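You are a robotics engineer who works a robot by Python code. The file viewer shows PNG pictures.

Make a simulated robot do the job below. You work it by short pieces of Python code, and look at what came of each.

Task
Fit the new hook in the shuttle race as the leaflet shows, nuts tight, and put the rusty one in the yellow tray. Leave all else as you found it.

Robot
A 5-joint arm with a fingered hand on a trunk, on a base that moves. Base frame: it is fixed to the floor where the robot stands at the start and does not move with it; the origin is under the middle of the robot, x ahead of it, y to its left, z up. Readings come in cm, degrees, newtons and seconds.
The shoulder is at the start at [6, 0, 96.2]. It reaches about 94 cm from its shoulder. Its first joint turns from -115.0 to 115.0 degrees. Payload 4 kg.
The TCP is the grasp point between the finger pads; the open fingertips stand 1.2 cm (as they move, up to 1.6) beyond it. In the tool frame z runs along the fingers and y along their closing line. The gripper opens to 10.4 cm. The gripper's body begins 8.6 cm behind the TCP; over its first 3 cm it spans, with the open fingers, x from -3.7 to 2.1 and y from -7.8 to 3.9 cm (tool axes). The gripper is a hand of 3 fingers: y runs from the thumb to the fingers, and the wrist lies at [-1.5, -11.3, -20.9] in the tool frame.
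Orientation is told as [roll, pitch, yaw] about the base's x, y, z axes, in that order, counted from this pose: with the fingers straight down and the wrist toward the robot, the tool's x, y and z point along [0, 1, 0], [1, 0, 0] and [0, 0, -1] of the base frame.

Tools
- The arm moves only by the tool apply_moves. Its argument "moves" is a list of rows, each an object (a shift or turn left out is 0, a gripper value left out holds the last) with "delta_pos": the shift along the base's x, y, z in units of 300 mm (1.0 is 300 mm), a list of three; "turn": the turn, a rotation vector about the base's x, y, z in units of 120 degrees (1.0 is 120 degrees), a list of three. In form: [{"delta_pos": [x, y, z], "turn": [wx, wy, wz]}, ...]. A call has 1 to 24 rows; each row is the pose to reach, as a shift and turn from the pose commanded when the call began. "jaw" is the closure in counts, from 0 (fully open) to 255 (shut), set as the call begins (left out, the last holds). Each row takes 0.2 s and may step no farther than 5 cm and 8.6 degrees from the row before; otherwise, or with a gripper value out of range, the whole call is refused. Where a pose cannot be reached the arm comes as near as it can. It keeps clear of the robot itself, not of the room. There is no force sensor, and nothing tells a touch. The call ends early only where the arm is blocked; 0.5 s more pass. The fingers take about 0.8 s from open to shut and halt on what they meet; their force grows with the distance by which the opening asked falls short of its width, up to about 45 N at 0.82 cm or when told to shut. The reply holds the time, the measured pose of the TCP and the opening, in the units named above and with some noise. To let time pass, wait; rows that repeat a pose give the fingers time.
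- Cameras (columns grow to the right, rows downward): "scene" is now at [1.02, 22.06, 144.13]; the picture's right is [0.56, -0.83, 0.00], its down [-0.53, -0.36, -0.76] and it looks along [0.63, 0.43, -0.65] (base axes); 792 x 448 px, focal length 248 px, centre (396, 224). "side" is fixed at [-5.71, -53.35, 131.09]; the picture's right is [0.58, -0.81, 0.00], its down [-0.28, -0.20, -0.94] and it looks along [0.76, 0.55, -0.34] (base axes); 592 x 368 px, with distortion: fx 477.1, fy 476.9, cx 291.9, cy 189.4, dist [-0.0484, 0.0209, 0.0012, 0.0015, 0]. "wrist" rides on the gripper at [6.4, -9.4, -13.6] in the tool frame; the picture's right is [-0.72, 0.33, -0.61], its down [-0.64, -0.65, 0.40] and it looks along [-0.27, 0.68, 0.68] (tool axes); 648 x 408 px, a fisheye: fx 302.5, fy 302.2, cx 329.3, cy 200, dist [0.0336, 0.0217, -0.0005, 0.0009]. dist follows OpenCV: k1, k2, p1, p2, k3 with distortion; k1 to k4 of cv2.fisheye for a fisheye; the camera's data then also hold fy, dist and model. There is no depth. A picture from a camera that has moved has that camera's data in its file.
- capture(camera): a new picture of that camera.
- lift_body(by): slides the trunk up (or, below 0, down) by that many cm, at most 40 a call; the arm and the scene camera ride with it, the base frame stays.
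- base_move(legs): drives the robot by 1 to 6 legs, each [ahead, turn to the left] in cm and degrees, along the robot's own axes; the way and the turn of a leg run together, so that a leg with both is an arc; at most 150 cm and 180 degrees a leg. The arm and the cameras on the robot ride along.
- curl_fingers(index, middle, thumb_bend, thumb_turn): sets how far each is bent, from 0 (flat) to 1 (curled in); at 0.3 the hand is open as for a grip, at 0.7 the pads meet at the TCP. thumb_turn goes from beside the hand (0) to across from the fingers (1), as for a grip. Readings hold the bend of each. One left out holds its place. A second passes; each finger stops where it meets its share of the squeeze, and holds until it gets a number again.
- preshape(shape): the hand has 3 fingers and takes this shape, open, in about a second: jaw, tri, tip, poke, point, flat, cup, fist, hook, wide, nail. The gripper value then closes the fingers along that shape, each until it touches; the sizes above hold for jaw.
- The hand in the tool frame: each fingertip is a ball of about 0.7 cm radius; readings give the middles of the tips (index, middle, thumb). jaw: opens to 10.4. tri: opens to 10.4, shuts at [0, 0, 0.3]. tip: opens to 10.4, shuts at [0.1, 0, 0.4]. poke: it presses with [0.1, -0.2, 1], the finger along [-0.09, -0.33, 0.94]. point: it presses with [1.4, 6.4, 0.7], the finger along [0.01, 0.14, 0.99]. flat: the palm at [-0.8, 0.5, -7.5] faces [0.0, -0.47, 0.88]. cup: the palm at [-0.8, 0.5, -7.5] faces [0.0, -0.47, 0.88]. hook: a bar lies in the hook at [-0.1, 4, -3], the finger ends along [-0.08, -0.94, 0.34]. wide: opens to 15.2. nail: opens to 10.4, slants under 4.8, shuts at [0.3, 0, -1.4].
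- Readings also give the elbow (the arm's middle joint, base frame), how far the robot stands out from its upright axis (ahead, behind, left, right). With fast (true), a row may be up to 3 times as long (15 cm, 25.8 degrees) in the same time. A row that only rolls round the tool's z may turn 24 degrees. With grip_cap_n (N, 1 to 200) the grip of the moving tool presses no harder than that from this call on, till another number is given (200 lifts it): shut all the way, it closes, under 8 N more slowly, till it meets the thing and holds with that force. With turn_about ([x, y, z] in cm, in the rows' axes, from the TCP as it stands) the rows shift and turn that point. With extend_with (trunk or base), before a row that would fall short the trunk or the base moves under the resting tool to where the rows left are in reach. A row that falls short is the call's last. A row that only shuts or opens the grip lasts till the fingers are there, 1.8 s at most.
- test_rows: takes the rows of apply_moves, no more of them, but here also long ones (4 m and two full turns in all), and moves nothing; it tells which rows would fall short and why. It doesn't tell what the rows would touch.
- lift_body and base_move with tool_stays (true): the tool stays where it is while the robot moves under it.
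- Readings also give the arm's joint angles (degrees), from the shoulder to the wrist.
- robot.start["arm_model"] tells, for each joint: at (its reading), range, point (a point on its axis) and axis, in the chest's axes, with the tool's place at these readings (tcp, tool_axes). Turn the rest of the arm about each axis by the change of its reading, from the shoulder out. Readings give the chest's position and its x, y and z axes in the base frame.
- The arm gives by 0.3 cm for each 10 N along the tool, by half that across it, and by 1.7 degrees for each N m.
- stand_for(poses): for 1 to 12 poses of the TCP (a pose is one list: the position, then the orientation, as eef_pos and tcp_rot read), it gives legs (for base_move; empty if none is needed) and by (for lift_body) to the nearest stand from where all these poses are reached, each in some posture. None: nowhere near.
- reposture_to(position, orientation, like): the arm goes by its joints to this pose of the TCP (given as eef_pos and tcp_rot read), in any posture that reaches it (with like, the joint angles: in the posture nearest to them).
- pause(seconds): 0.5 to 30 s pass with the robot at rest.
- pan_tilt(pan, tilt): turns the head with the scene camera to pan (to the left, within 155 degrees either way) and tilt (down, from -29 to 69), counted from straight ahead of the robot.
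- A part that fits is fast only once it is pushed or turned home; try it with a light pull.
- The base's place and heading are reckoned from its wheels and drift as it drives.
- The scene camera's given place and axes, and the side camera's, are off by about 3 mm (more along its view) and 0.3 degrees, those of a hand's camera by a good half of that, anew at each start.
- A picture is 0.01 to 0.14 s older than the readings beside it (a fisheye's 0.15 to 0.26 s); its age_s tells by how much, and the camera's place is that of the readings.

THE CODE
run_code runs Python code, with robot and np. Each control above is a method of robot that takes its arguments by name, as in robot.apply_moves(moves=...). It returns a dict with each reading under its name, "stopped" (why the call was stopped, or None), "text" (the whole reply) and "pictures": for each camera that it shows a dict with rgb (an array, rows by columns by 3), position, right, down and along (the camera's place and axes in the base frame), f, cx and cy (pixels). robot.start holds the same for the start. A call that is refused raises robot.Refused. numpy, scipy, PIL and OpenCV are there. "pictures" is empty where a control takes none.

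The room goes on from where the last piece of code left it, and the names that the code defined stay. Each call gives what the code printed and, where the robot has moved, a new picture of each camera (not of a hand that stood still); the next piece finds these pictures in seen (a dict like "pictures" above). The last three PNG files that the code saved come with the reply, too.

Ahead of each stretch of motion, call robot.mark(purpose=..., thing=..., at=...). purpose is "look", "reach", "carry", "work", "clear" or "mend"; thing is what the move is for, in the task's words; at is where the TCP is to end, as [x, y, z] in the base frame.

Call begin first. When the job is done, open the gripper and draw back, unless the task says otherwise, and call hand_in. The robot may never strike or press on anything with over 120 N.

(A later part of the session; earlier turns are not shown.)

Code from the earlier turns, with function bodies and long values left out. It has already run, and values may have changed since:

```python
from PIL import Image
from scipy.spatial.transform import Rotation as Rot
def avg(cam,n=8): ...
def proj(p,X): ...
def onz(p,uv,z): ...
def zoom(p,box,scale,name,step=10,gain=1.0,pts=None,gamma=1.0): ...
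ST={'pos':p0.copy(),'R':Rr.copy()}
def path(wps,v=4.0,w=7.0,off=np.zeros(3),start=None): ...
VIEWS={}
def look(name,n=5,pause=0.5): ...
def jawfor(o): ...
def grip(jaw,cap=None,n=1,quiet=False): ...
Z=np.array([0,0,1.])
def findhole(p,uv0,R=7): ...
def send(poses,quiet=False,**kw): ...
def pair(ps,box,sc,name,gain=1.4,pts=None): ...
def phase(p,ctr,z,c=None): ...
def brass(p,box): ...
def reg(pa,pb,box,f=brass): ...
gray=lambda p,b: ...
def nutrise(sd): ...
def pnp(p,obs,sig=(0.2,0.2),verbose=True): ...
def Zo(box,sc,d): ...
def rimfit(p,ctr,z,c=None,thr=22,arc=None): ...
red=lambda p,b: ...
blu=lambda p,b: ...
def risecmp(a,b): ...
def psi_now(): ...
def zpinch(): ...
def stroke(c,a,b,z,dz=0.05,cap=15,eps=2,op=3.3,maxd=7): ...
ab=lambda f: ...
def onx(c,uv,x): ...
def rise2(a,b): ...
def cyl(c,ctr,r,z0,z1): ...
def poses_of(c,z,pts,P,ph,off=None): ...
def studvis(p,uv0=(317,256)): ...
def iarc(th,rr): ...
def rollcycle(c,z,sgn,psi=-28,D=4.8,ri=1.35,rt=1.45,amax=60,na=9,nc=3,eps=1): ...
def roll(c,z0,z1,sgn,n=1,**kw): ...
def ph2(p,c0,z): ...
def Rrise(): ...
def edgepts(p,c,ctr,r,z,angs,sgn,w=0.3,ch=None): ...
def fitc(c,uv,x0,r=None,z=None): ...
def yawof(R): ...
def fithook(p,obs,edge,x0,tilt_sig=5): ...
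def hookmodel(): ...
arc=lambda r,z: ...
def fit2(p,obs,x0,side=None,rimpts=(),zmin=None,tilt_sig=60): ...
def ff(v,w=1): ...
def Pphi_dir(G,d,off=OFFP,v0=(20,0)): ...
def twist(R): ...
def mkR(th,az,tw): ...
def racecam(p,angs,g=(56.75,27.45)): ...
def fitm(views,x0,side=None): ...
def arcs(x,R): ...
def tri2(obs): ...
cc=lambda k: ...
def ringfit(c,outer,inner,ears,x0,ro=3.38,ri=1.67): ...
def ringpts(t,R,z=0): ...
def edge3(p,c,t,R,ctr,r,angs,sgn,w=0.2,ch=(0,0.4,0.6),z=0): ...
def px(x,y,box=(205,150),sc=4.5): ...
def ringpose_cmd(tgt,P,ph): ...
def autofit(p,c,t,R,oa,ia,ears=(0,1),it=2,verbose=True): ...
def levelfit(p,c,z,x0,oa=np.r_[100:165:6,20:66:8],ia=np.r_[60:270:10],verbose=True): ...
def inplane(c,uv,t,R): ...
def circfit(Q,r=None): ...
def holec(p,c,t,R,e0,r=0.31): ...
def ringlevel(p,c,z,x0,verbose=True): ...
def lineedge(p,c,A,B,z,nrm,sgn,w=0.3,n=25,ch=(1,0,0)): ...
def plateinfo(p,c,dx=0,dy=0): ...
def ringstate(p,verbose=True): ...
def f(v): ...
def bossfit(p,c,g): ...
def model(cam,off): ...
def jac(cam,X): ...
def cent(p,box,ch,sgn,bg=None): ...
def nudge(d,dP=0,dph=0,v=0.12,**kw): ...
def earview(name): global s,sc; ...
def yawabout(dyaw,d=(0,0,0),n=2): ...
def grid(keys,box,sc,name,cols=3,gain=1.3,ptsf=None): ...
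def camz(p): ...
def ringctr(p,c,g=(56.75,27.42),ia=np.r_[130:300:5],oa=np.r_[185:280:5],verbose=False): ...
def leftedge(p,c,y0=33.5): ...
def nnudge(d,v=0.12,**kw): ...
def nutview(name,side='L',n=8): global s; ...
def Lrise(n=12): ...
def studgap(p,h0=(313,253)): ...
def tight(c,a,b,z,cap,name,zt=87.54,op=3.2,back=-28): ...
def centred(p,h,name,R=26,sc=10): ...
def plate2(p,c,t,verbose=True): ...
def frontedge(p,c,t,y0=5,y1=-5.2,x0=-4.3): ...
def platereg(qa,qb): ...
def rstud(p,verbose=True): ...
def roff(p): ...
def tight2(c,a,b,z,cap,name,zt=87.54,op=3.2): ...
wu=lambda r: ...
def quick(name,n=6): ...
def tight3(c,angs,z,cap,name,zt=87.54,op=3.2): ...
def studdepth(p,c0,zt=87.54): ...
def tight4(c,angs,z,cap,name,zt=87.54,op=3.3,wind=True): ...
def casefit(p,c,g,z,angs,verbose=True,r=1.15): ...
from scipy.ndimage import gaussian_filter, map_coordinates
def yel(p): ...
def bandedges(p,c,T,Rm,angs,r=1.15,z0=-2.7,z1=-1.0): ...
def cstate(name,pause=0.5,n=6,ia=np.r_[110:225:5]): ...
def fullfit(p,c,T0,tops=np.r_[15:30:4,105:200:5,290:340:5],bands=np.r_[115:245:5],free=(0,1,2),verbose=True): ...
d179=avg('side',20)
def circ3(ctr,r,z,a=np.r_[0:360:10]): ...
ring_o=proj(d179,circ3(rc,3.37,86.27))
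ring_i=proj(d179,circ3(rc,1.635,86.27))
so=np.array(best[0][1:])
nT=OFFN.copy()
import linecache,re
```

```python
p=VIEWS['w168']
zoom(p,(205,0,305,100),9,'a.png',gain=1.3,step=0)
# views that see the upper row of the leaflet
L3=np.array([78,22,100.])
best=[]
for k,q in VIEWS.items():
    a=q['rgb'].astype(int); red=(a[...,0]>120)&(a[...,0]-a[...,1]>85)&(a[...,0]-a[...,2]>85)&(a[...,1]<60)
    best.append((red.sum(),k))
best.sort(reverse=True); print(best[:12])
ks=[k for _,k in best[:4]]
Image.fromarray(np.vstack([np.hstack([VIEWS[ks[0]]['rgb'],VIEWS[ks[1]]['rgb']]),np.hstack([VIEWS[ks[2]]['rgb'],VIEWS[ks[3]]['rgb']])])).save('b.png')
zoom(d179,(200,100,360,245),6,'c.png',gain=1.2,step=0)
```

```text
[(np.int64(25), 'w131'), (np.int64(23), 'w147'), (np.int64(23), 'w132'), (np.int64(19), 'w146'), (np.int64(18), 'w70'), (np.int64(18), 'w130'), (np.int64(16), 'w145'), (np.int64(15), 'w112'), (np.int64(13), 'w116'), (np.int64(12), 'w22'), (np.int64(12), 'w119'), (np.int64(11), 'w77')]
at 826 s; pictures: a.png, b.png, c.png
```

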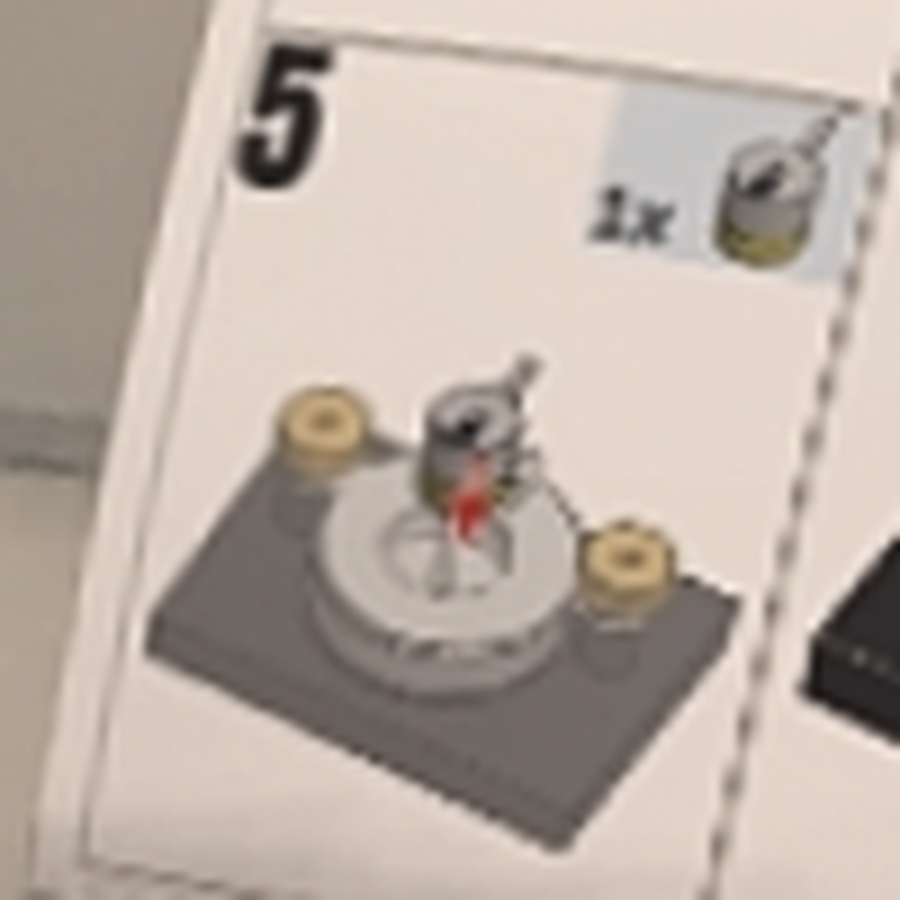

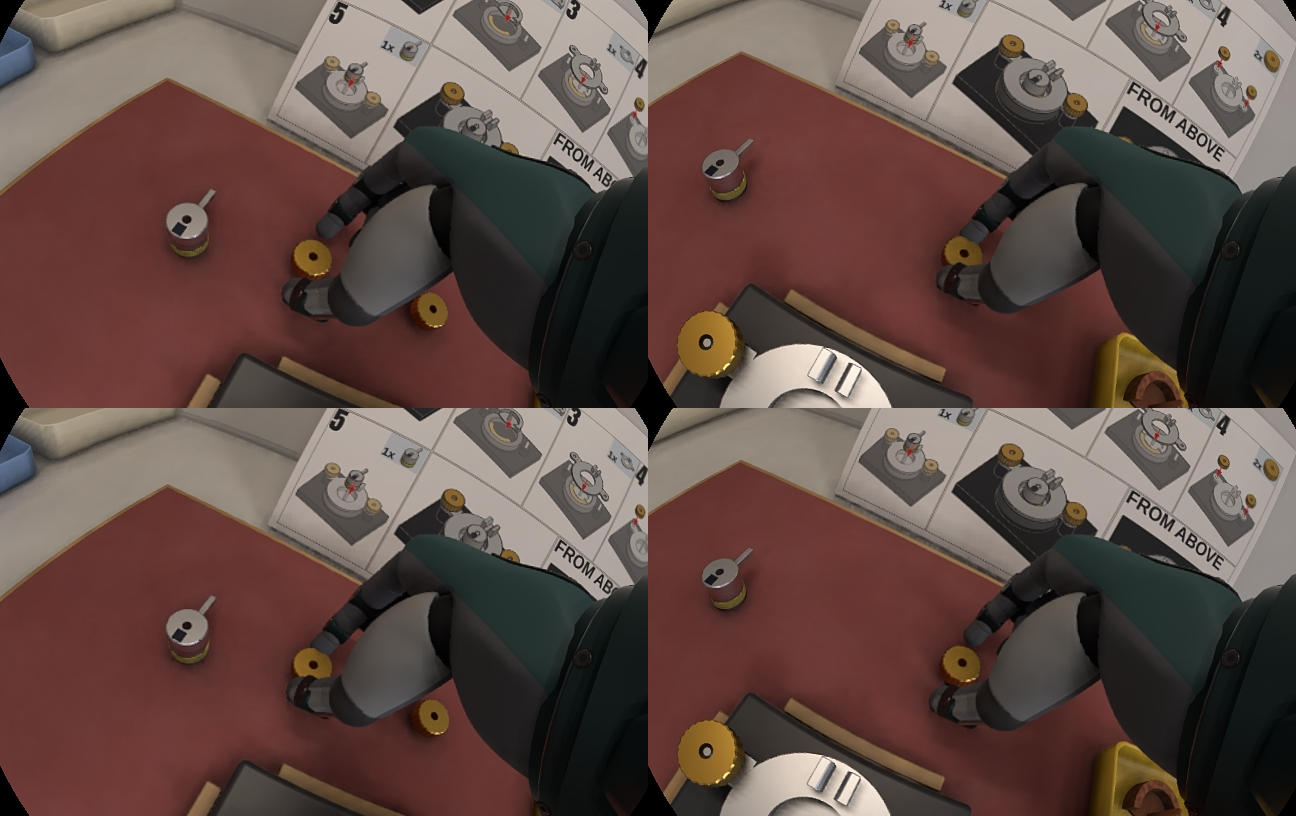

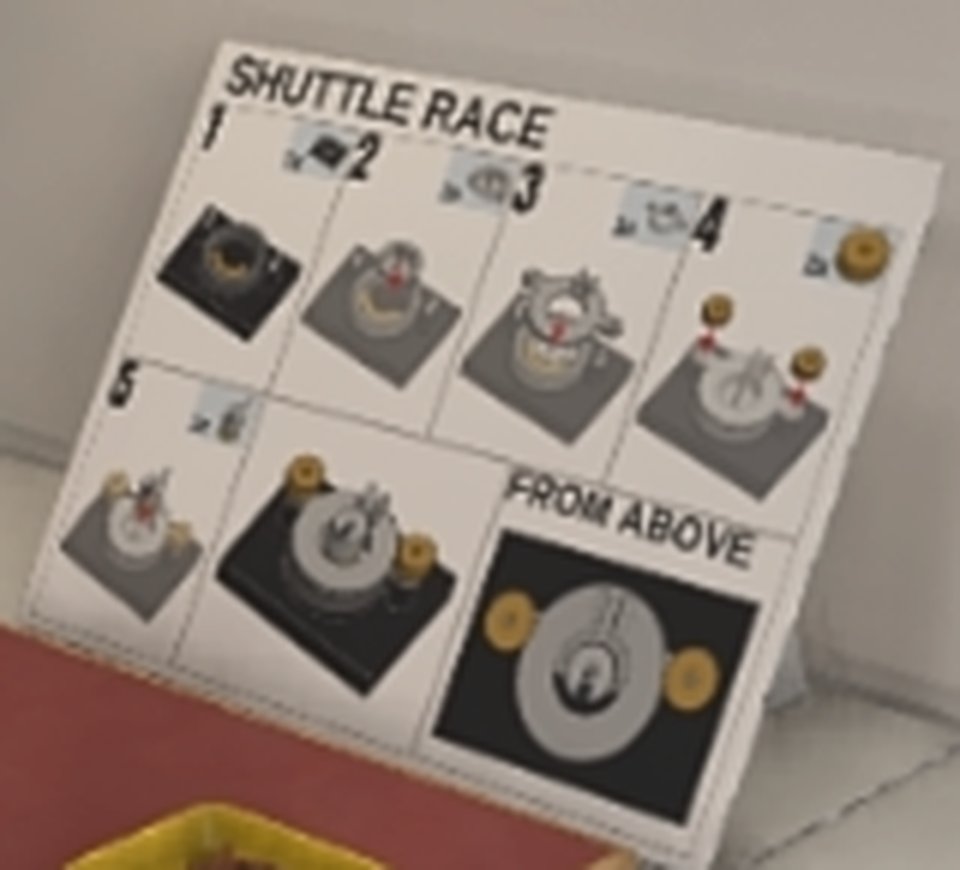

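```python
robot.mark(purpose='mend',thing='bobbin case',at=[float(v) for v in (np.array([56.47,28.47,90.9])-ST['R']@nT).round(1)])
send(path([((56.47,28.47,88.2),None,None,0.23),((56.47,28.47,90.9),None,None,0.7)],off=nT),jaw=255,grip_cap_n=3,quiet=True)
p=look('w192',8,0.5); c=camz(p)
rc,e=ringctr(p,c,g=(56.5,28.55),ia=np.r_[60:225:5,262:310:5],verbose=True)
bz=ST['pos']+ST['R']@nT+Z*(p['r']['eef_pos'][2]-p['cmd'][0][2]); print('ball',bz)
T0=onz(c,(328.5,246),bz[2]+0.07); print(T0)
Tf,tl,pts=fullfit(p,c,T0,tops=np.r_[15:35:4,105:200:5,290:340:5])
g=gaussian_filter(p['rgb'].astype(float).mean(2),0.4)
axis=np.array([[rc[0],rc[1],z] for z in np.arange(85.0,87.6,0.25)])
zoom(p,(240,205,365,290),9,'a.png',gain=1.5,pts=np.r_[pts,e,proj(c,axis)])
```

```text
{'stopped': None, 'time': 828.0, 'eef_pos': [57.09, 28.21, 89.49], 'tcp_rot': [-17.6, 0.1, 51.1], 'opening': 1.78, 'bend': [0.73, 0.96, 0.5, 1.0], 'fingertips': [[0.38, 1.54, -1.45], [-0.79, -0.43, -5.31], [0.19, -1.79, -1.58]], 'joint angles': [-29.2, 19.3, 0.0, 105.3, 0.0, 15.1, -27.9], 'chest position': [-0.07, 0.02, 96.21]}
 err pos [ 0.075 -0.016 -0.062] rot [ 0.     0.16  -0.209]
 cam in cmd tool [  6.277  -9.243 -13.51 ]
ring [56.597 28.678] r free 1.626 res 0.012
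ball [56.47  28.47  90.838]
[56.313 28.543 90.908]
Traceback (most recent call last):
  File "code264", line 22, in fullfit
    s_=least_squares(res,np.r_[T,tilt],loss='soft_l1',f_scale=0.02); T=s_.x[:3]; tilt=s_.x[3:5]
  File "code264", line 20, in res
    Q=inplane(c,pts,x[:3]+Rm@[0,0,zb],Rm); r.append(np.hypot(*Q.T)-rr)
  File "code176", line 2, in inplane
    d=np.atleast_2d(ray(c,np.atleast_2d(uv))); n=R[:,2]; X=c['position']+d*(((t-c['position'])@n)/(d@n))[:,None]; return ((X-t)@R)[:,:2]
                    ~~~^^^^^^^^^^^^^^^^^^^^^
  File "code2", line 17, in ray
    n=(cv2.fisheye.undistortPoints(a,K,D) if p.get('model')=='fisheye' else cv2.undistortPoints(a,K,D)).reshape(-1,2)
      ^^^^^^^^^^^^^^^^^^^^^^^^^^^^^^^^^^^^^^^^^^^^^^^^^^^^^^^^^^^^^^^^^^^^^^^^^^^^^^^^^^^^^^^^^^^^^^^^^^^^^^^^^
AttributeError: 'NoneType' object has no attribute 'reshape'
at 828 s; pictures: scene, wrist, side
```

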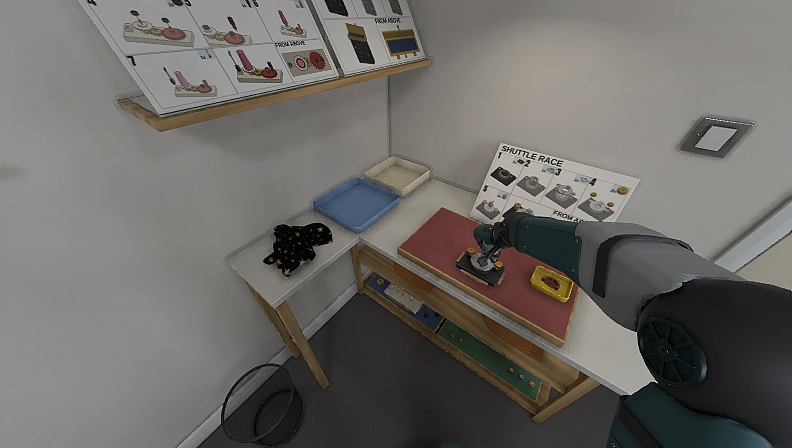

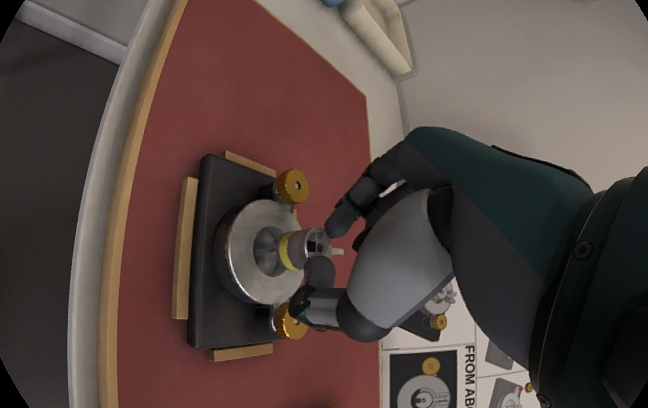

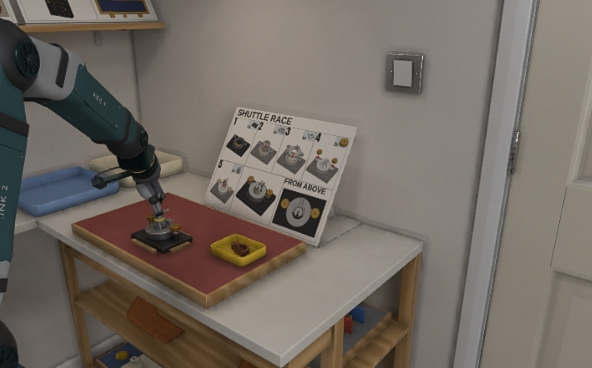

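```python
pair([VIEWS['w191'],p],(245,205,365,290),7,'a.png',gain=1.6)
d192=avg('side',16)
zoom(d192,(140,200,185,245),18,'b.png',gain=1.5,step=5)
p2=quick('w192b',8)
zoom(p2,(255,210,355,285),11,'c.png',gain=1.7,step=5)
```

```text
at 828 s; pictures: a.png, b.png, c.png
```

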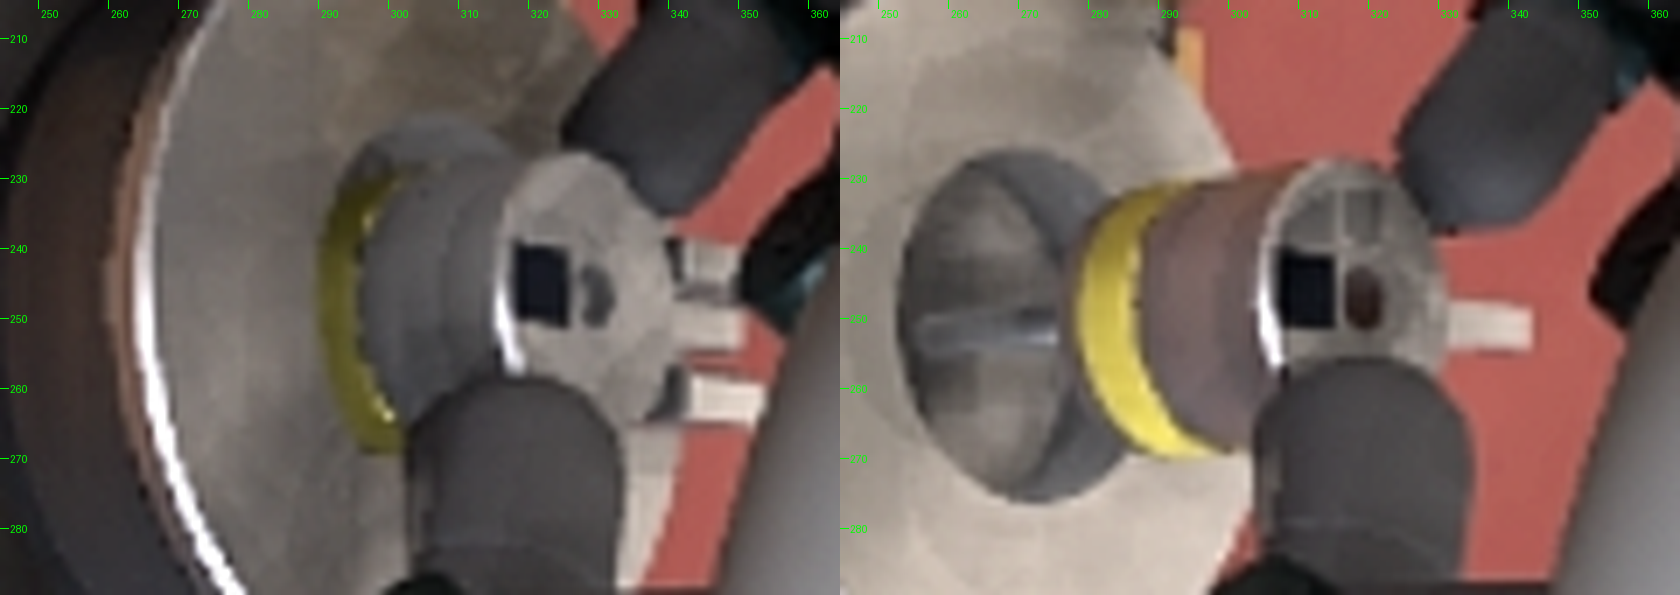

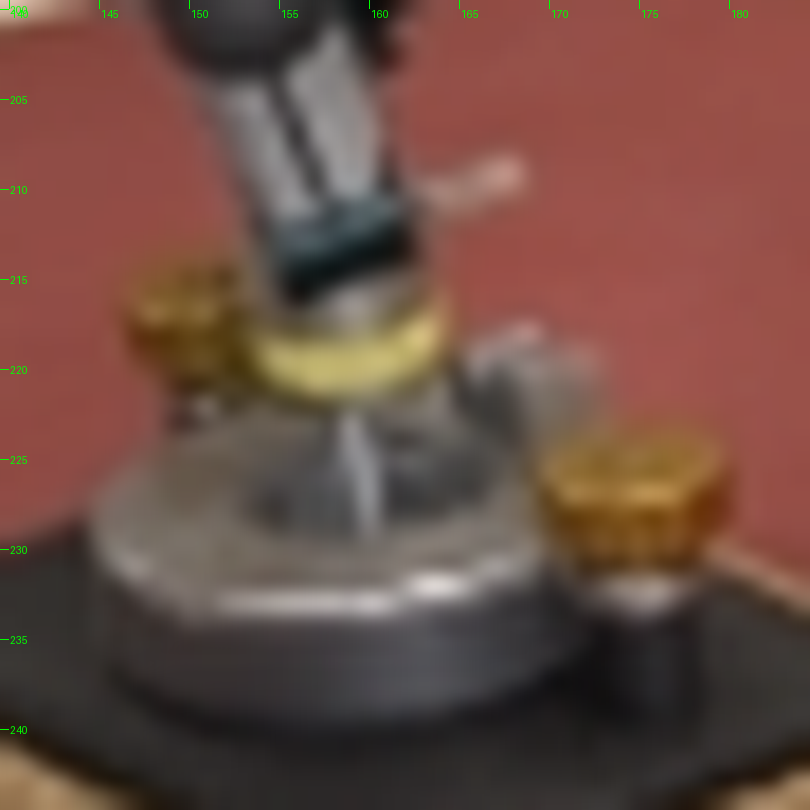

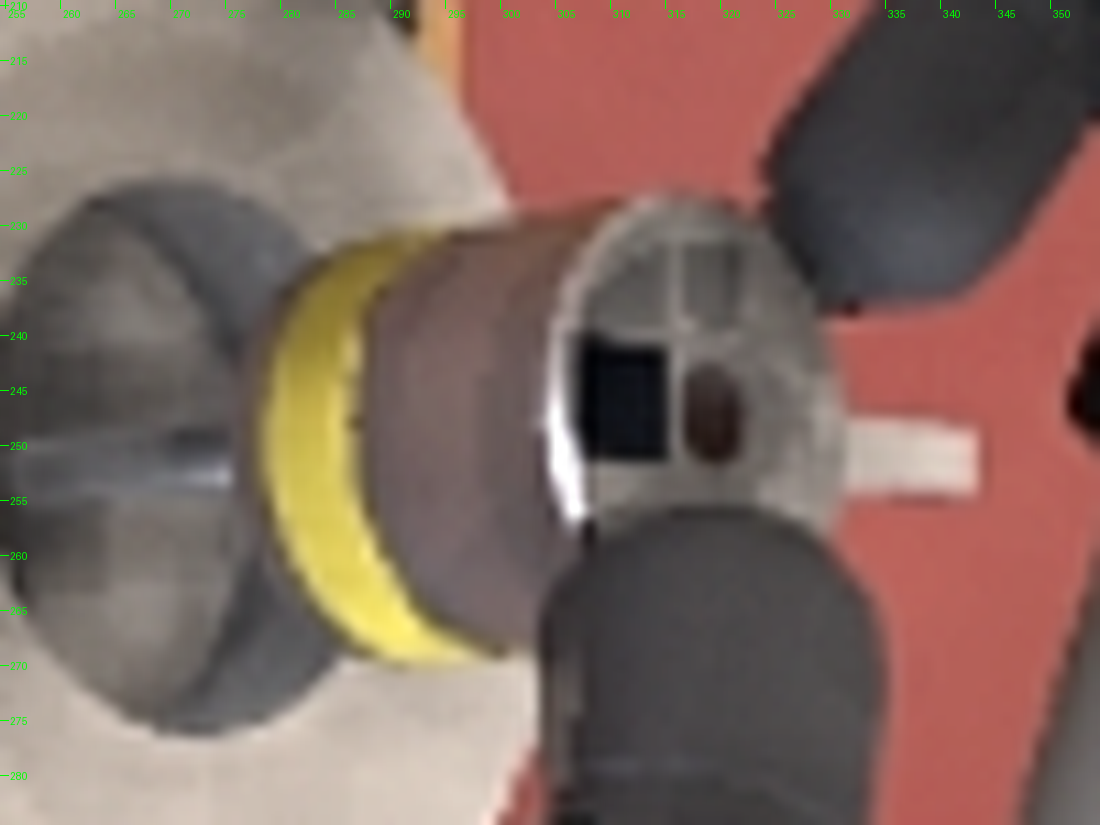

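```python
p=VIEWS['w192b']; c=camz(p)
rc,e=ringctr(p,c,g=(56.6,28.68),ia=np.r_[60:225:5,262:310:5],verbose=True)
T0=onz(c,(317.5,247),90.0); print(T0)
Tf,tl,pts=fullfit(p,c,T0,tops=np.r_[15:30:4,70:200:5,310:345:5])
Rm=Rot.from_rotvec(np.r_[tl,0]).as_matrix(); print('bottom-ring',(Tf+Rm@[0,0,-2.29]-rc).round(2))
axis=np.array([[rc[0],rc[1],z] for z in np.arange(85.0,87.6,0.25)])
zoom(p,(245,215,350,285),10,'a.png',gain=1.6,pts=np.r_[pts,e,proj(c,axis)])
dray=Tf-c['position']; dray/=np.linalg.norm(dray)
# side picture: ring is fixed, so use the ring centre of the earlier overlay
r179=np.array([56.473,28.58,86.27]); dlt=r179-rc
ims=[]
for s_ in (0.2,0,-0.2):
    T=Tf+s_*dray+dlt; q_=[ring_o+so,ring_i+so]
    for zb in(-1.33,-1.97): q_.append(proj(d192,circ3((0,0),1.15,zb,np.r_[143:325:12])@Rm.T+T)+so)
    q_.append(proj(d192,T+[[2.3,-0.2,0]])+so)
    print(s_,(T+Rm@[0,0,-2.29]-r179).round(2))
    zoom(d192,(142,203,178,238),16,'/tmp/_t.png',gain=1.5,step=5,pts=np.vstack(q_)); ims.append(np.array(Image.open('/tmp/_t.png')))
Image.fromarray(np.hstack(ims)).save('b.png')
```

```text
ring [56.623 28.682] r free 1.630 res 0.011
[56.555 28.59  90.   ]
T [57.054 28.632 89.557] tilt [-0.7  1. ] rms 0.037
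bottom-ring [ 0.39 -0.08  1.  ]
0.2 [ 0.55 -0.06  0.87]
0 [ 0.39 -0.08  1.  ]
-0.2 [ 0.24 -0.1   1.12]
at 828 s; pictures: a.png, _t.png, b.png
```

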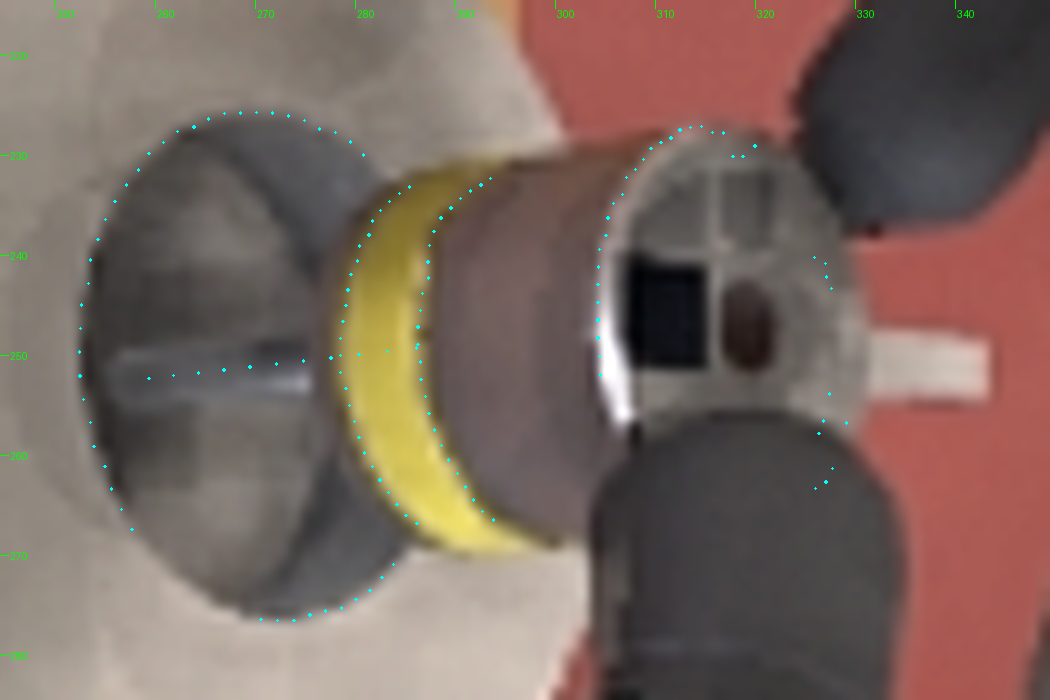

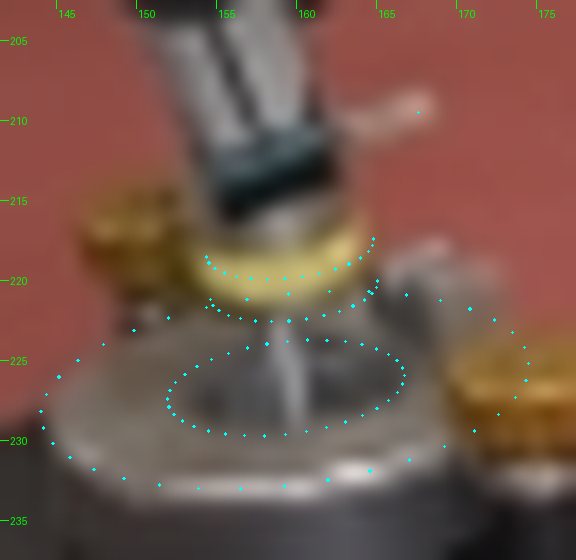

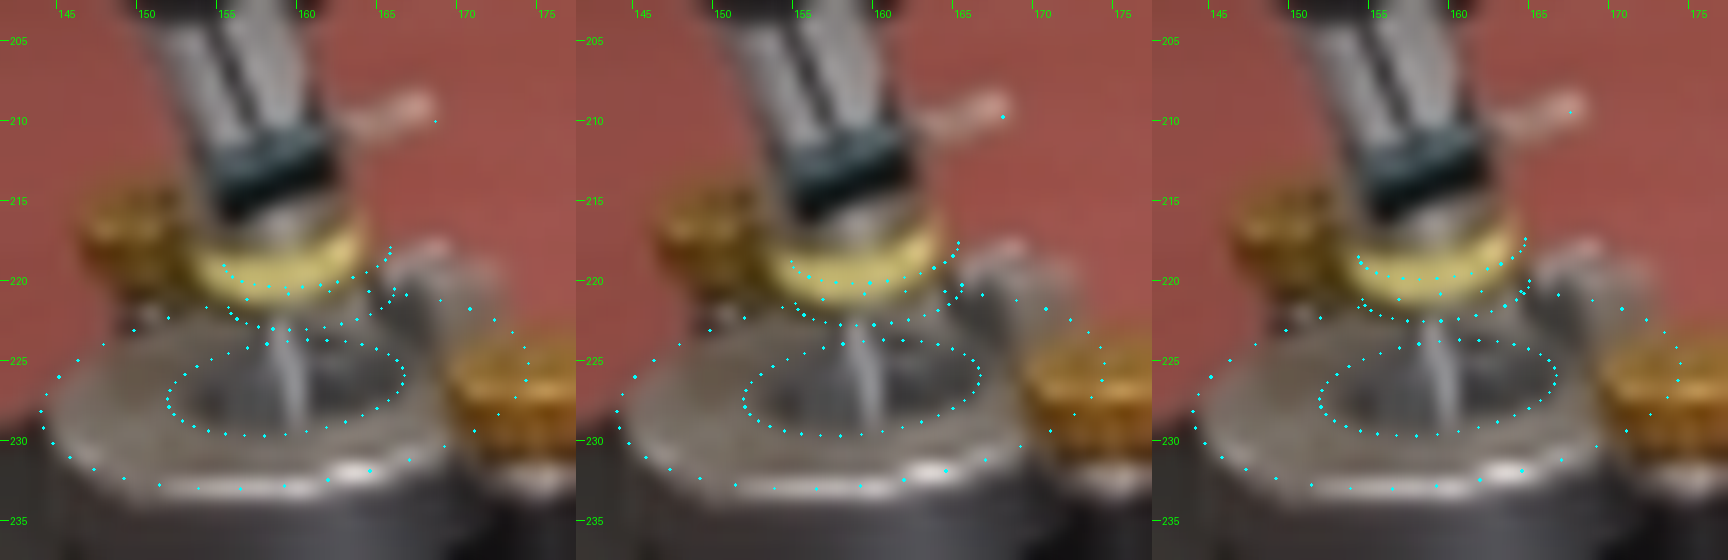

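```python
robot.mark(purpose='carry',thing='bobbin case',at=[float(v) for v in (np.array([56.5,28.55,88.2])-ST['R']@nT).round(1)])
send(path([((56.52,28.58,90.8),None,None,0.2),((56.52,28.58,89.9),None,None,0.18)],off=nT),quiet=True)
p=look('w193',6,0.5)
pair([VIEWS['w192b'],p],(245,205,365,290),7,'a.png',gain=1.6)
```

```text
{'stopped': None, 'time': 830.2, 'eef_pos': [57.28, 28.47, 88.45], 'tcp_rot': [-17.6, 0.0, 51.2], 'opening': 1.78, 'bend': [0.73, 0.96, 0.5, 1.0], 'fingertips': [[0.38, 1.54, -1.45], [-0.79, -0.43, -5.31], [0.2, -1.7, -1.64]], 'joint angles': [-29.3, 20.4, 0.0, 105.5, 0.0, 13.7, -27.8], 'chest position': [-0.07, 0.02, 96.21]}
 err pos [ 0.215  0.133 -0.102] rot [ 0.078  0.097 -0.179]
 cam in cmd tool [  6.406  -9.095 -13.583]
at 830 s; pictures: scene, wrist, side, _t.png, a.png
```

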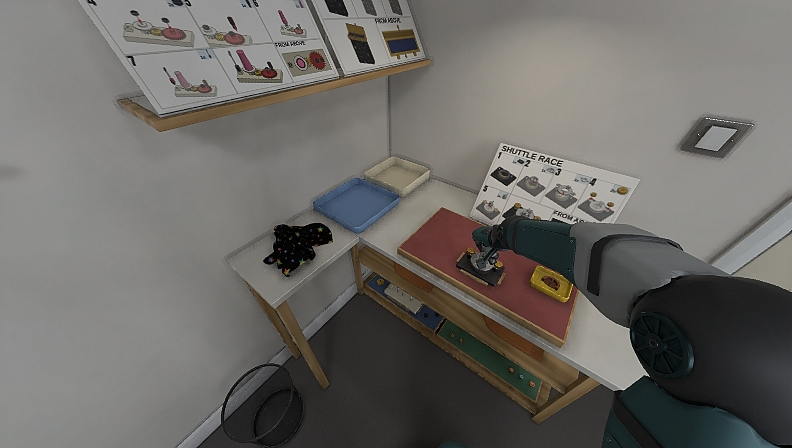

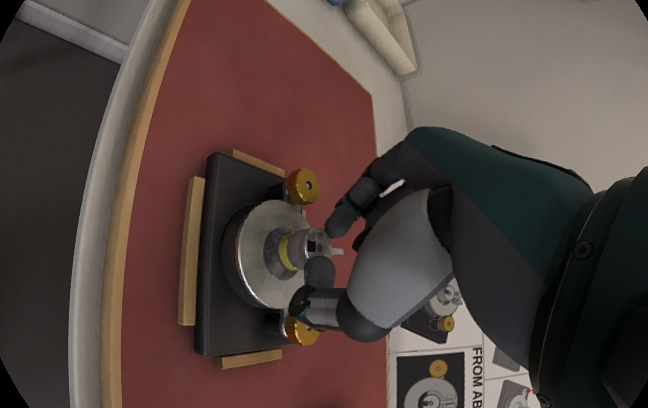

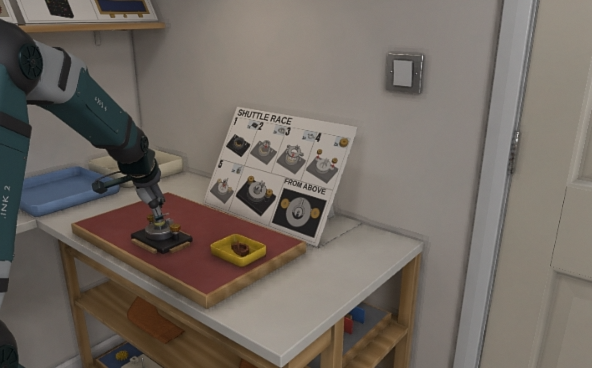

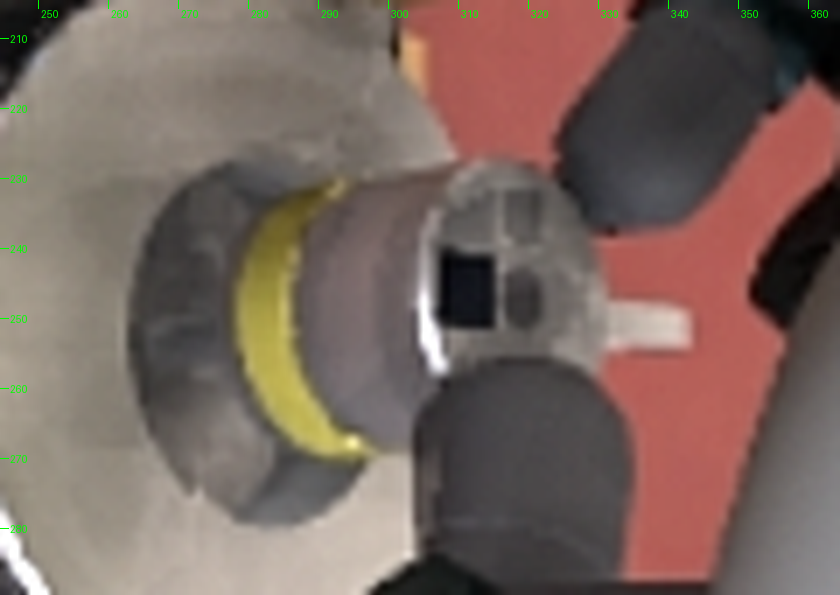

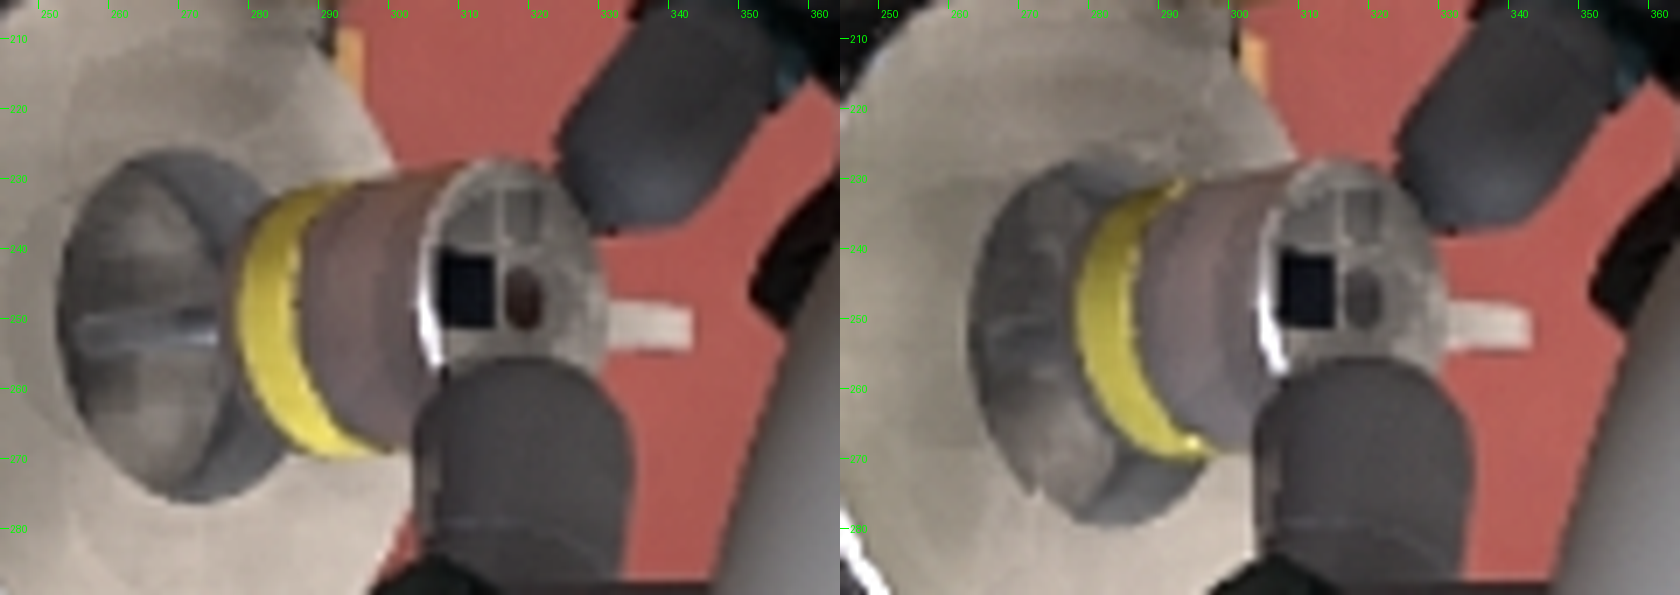

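```python
send(path([((56.51,28.55,88.65),None,None,0.3)],off=nT),quiet=True)
p=look('w194',6,0.5)
zoom(p,(270,210,360,285),11,'a.png',gain=1.6,step=5)
```

```text
{'stopped': None, 'time': 832.0, 'eef_pos': [57.23, 28.43, 87.19], 'tcp_rot': [-17.6, 0.0, 51.2], 'opening': 1.78, 'bend': [0.73, 0.96, 0.5, 1.0], 'fingertips': [[0.38, 1.54, -1.45], [-0.79, -0.43, -5.31], [0.2, -1.7, -1.64]], 'joint angles': [-29.4, 21.4, 0.0, 106.3, 0.0, 12.0, -27.7], 'chest position': [-0.07, 0.02, 96.21]}
 err pos [ 0.175  0.124 -0.112] rot [ 0.078  0.097 -0.158]
 cam in cmd tool [  6.382  -9.138 -13.544]
at 832 s; pictures: scene, wrist, side, a.png
```

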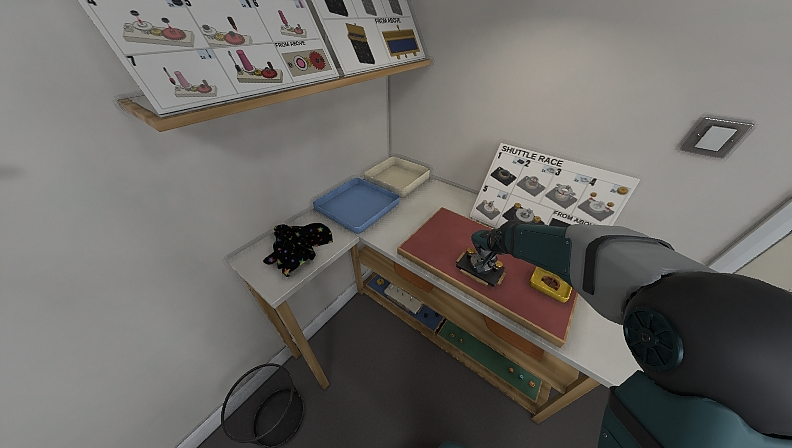

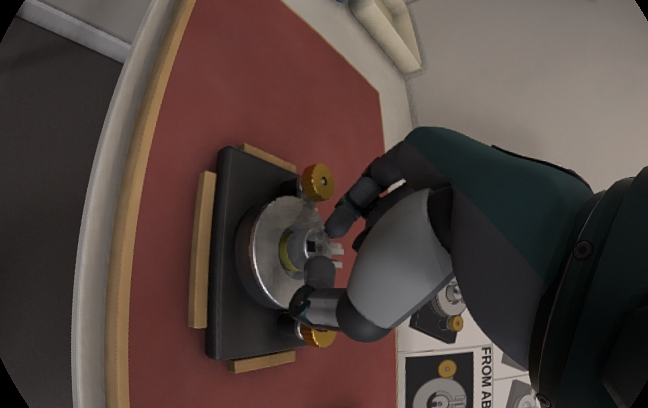

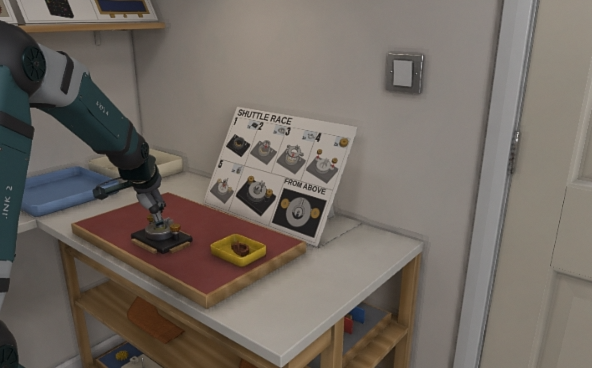

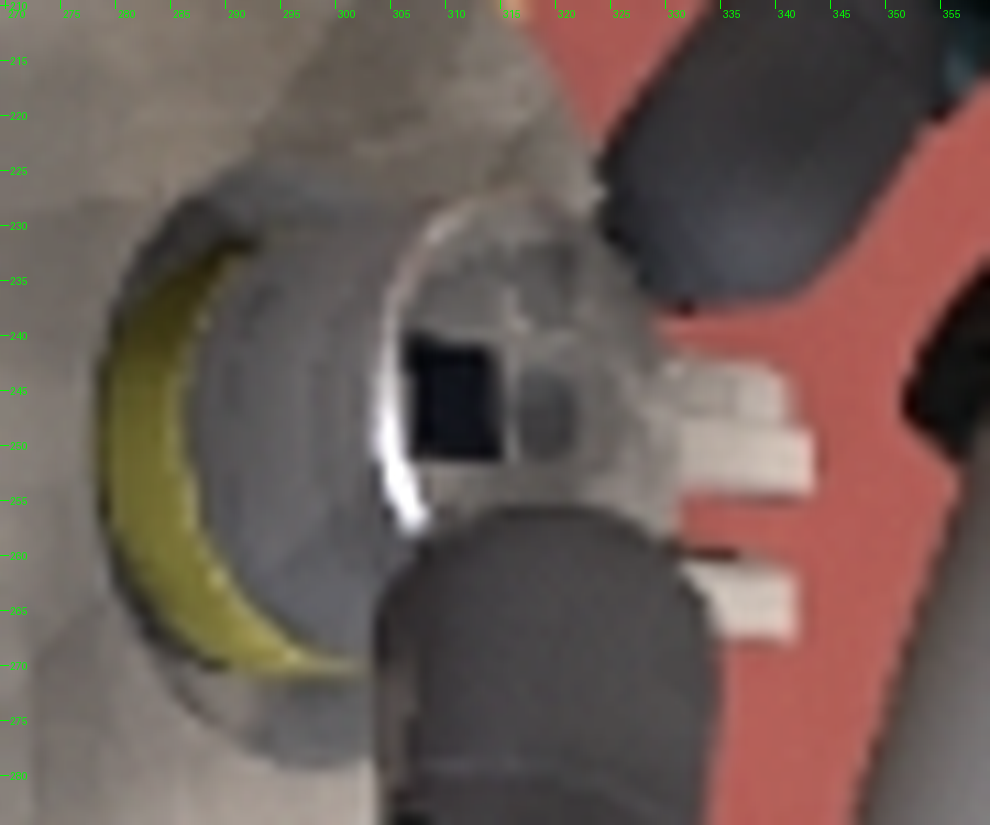

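```python
send(path([((56.49,28.37,88.55),None,None,0.12),((56.49,28.37,88.0),None,None,0.14)],off=nT),quiet=True)
p=look('w195',6,0.5)
pair([VIEWS['w188'],p],(270,210,360,285),9,'a.png',gain=1.6)
```

```text
{'stopped': None, 'time': 834.0, 'eef_pos': [57.13, 28.34, 86.68], 'tcp_rot': [-17.5, 0.1, 51.2], 'opening': 1.63, 'bend': [0.73, 0.97, 0.5, 1.0], 'fingertips': [[0.3, 1.51, -1.32], [-0.79, -0.43, -5.31], [0.3, -1.74, -1.49]], 'joint angles': [-29.2, 21.9, 0.0, 106.7, 0.0, 11.1, -27.8], 'chest position': [-0.08, 0.01, 96.22]}
 err pos [0.096 0.215 0.028] rot [ 0.063  0.238 -0.013]
 cam in cmd tool [  6.309  -9.134 -13.689]
at 834 s; pictures: scene, wrist, side, _t.png, a.png
```

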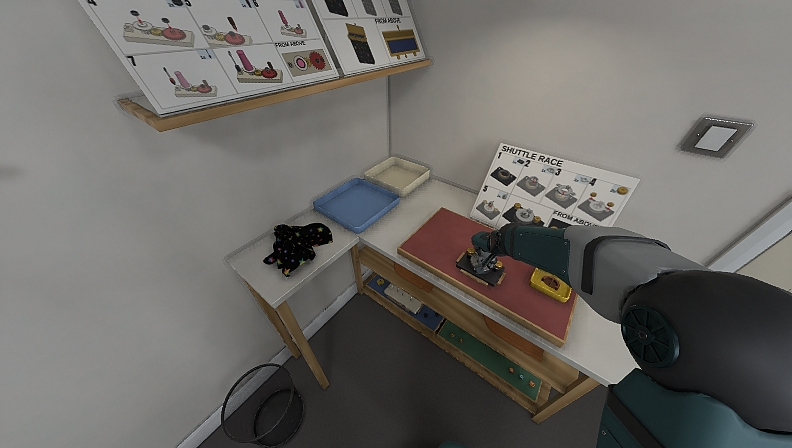

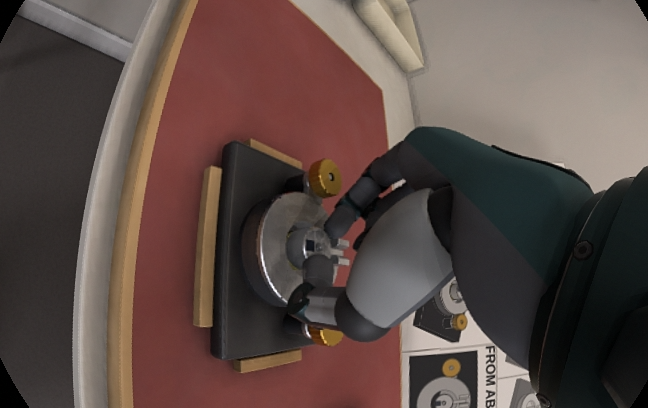

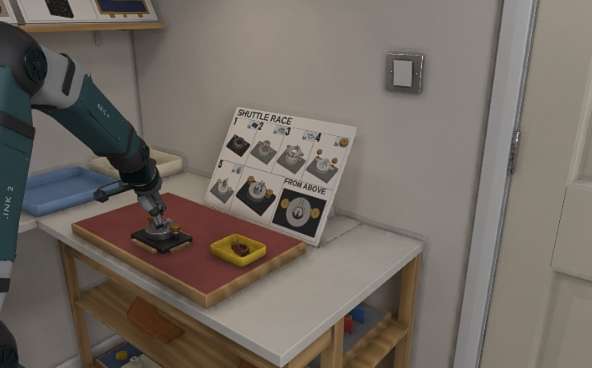

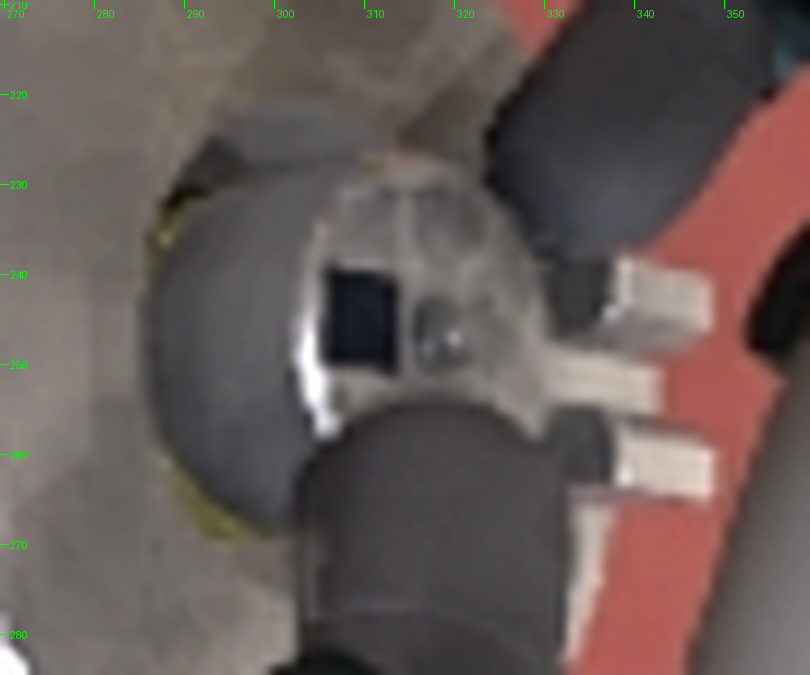

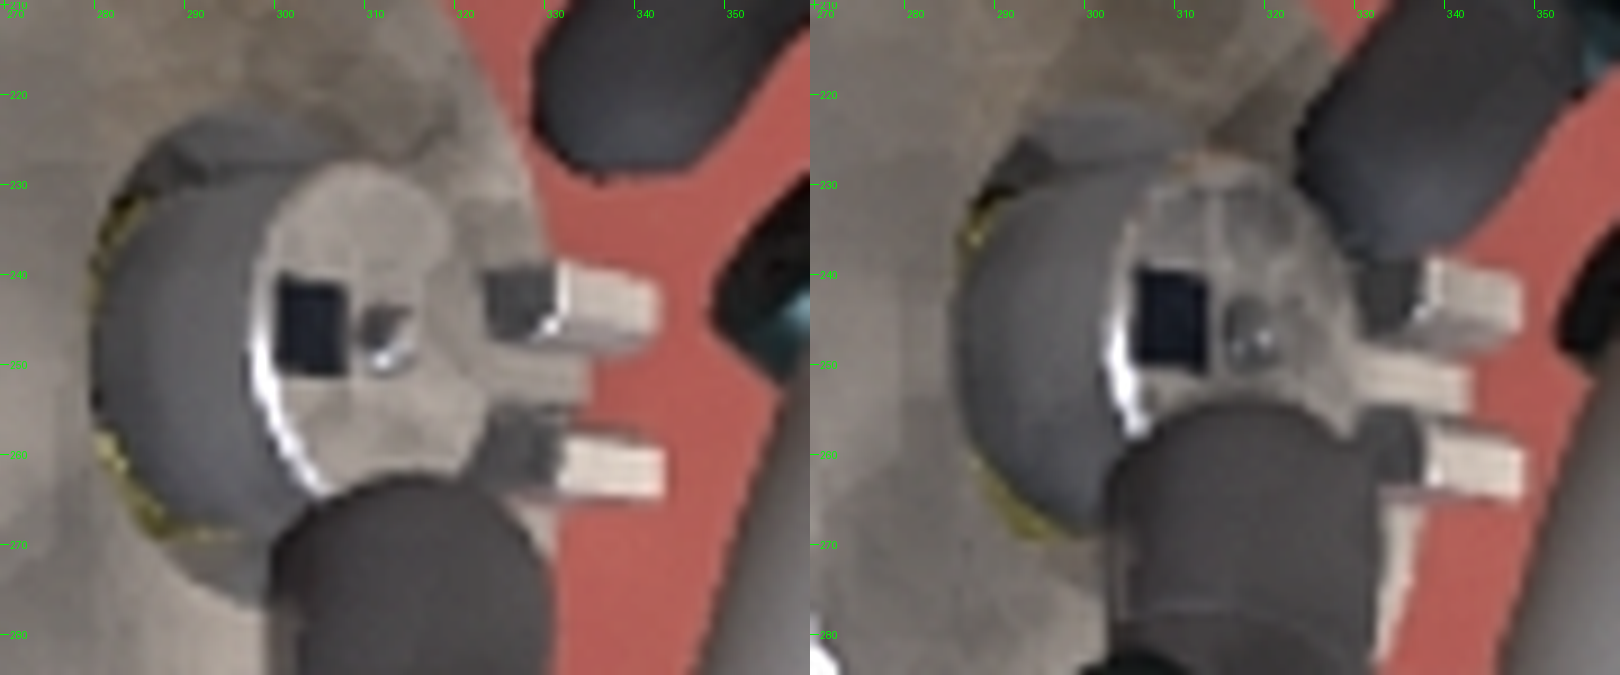

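```python
p=VIEWS['w195']; c=camz(p)
tc,e=casefit(p,c,onz(c,(316,246),87.25)[:2],87.25,np.r_[95:200:6,330:350:5,10:30:5])
tx=ST['R'][:,0].copy(); tx[2]=0; tx/=np.linalg.norm(tx)
pp=np.r_[tc[:2]-0.5*tx[:2],0]+[0.03,0.0,0]; print(pp)
robot.mark(purpose='work',thing='bobbin case',at=[float(v) for v in (np.array([pp[0],pp[1],88.0])-ST['R']@nT).round(1)])
grip(jawfor(2.4),14,n=1,quiet=True)
send(path([((56.49,28.37,88.55),None,None,0.6),((pp[0],pp[1],88.65),None,None,0.5)],off=nT),quiet=True)
grip(jawfor(0.15),14,n=1,quiet=True)
p=look('w196',6,0.5); c=camz(p)
tips=np.array(p['r']['fingertips']); W=p['cmd'][0]+Z*(p['r']['eef_pos'][2]-p['cmd'][0][2])+tips@p['cmd'][1].T
tc2,e=casefit(p,c,tc[:2],87.25,np.r_[85:215:6]); print((W-tc2).round(2))
zoom(p,(265,200,365,285),9,'a.png',gain=1.5,pts=np.r_[e,proj(c,W[[0,2]])])
```

```text
case [56.436 28.461 87.25 ] free r 1.225 ctr [56.465 28.407] res 0.051
[56.856 28.148  0.   ]
{'stopped': None, 'time': 838.0, 'eef_pos': [57.55, 27.99, 87.2], 'tcp_rot': [-17.9, 0.3, 51.1], 'opening': 0.0, 'bend': [0.77, 0.95, 0.5, 1.0], 'fingertips': [[0.36, 0.25, -1.39], [-0.82, -0.36, -4.97], [0.11, -0.63, -1.48]], 'joint angles': [-28.8, 21.7, 0.0, 106.0, 0.0, 12.0, -28.2], 'chest position': [-0.07, 0.02, 96.21]}
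 err pos [ 0.151  0.091 -0.102] rot [-0.344  0.053  0.253]
 cam in cmd tool [  6.239  -9.073 -13.393]
case [56.423 28.484 87.25 ] free r 1.100 ctr [56.37  28.514] res 0.030
[[ 0.54  0.09  1.16]
 [ 0.18 -0.4   4.93]
 [ 0.15 -0.72  1.33]]
at 838 s; pictures: scene, wrist, side, a.png
```

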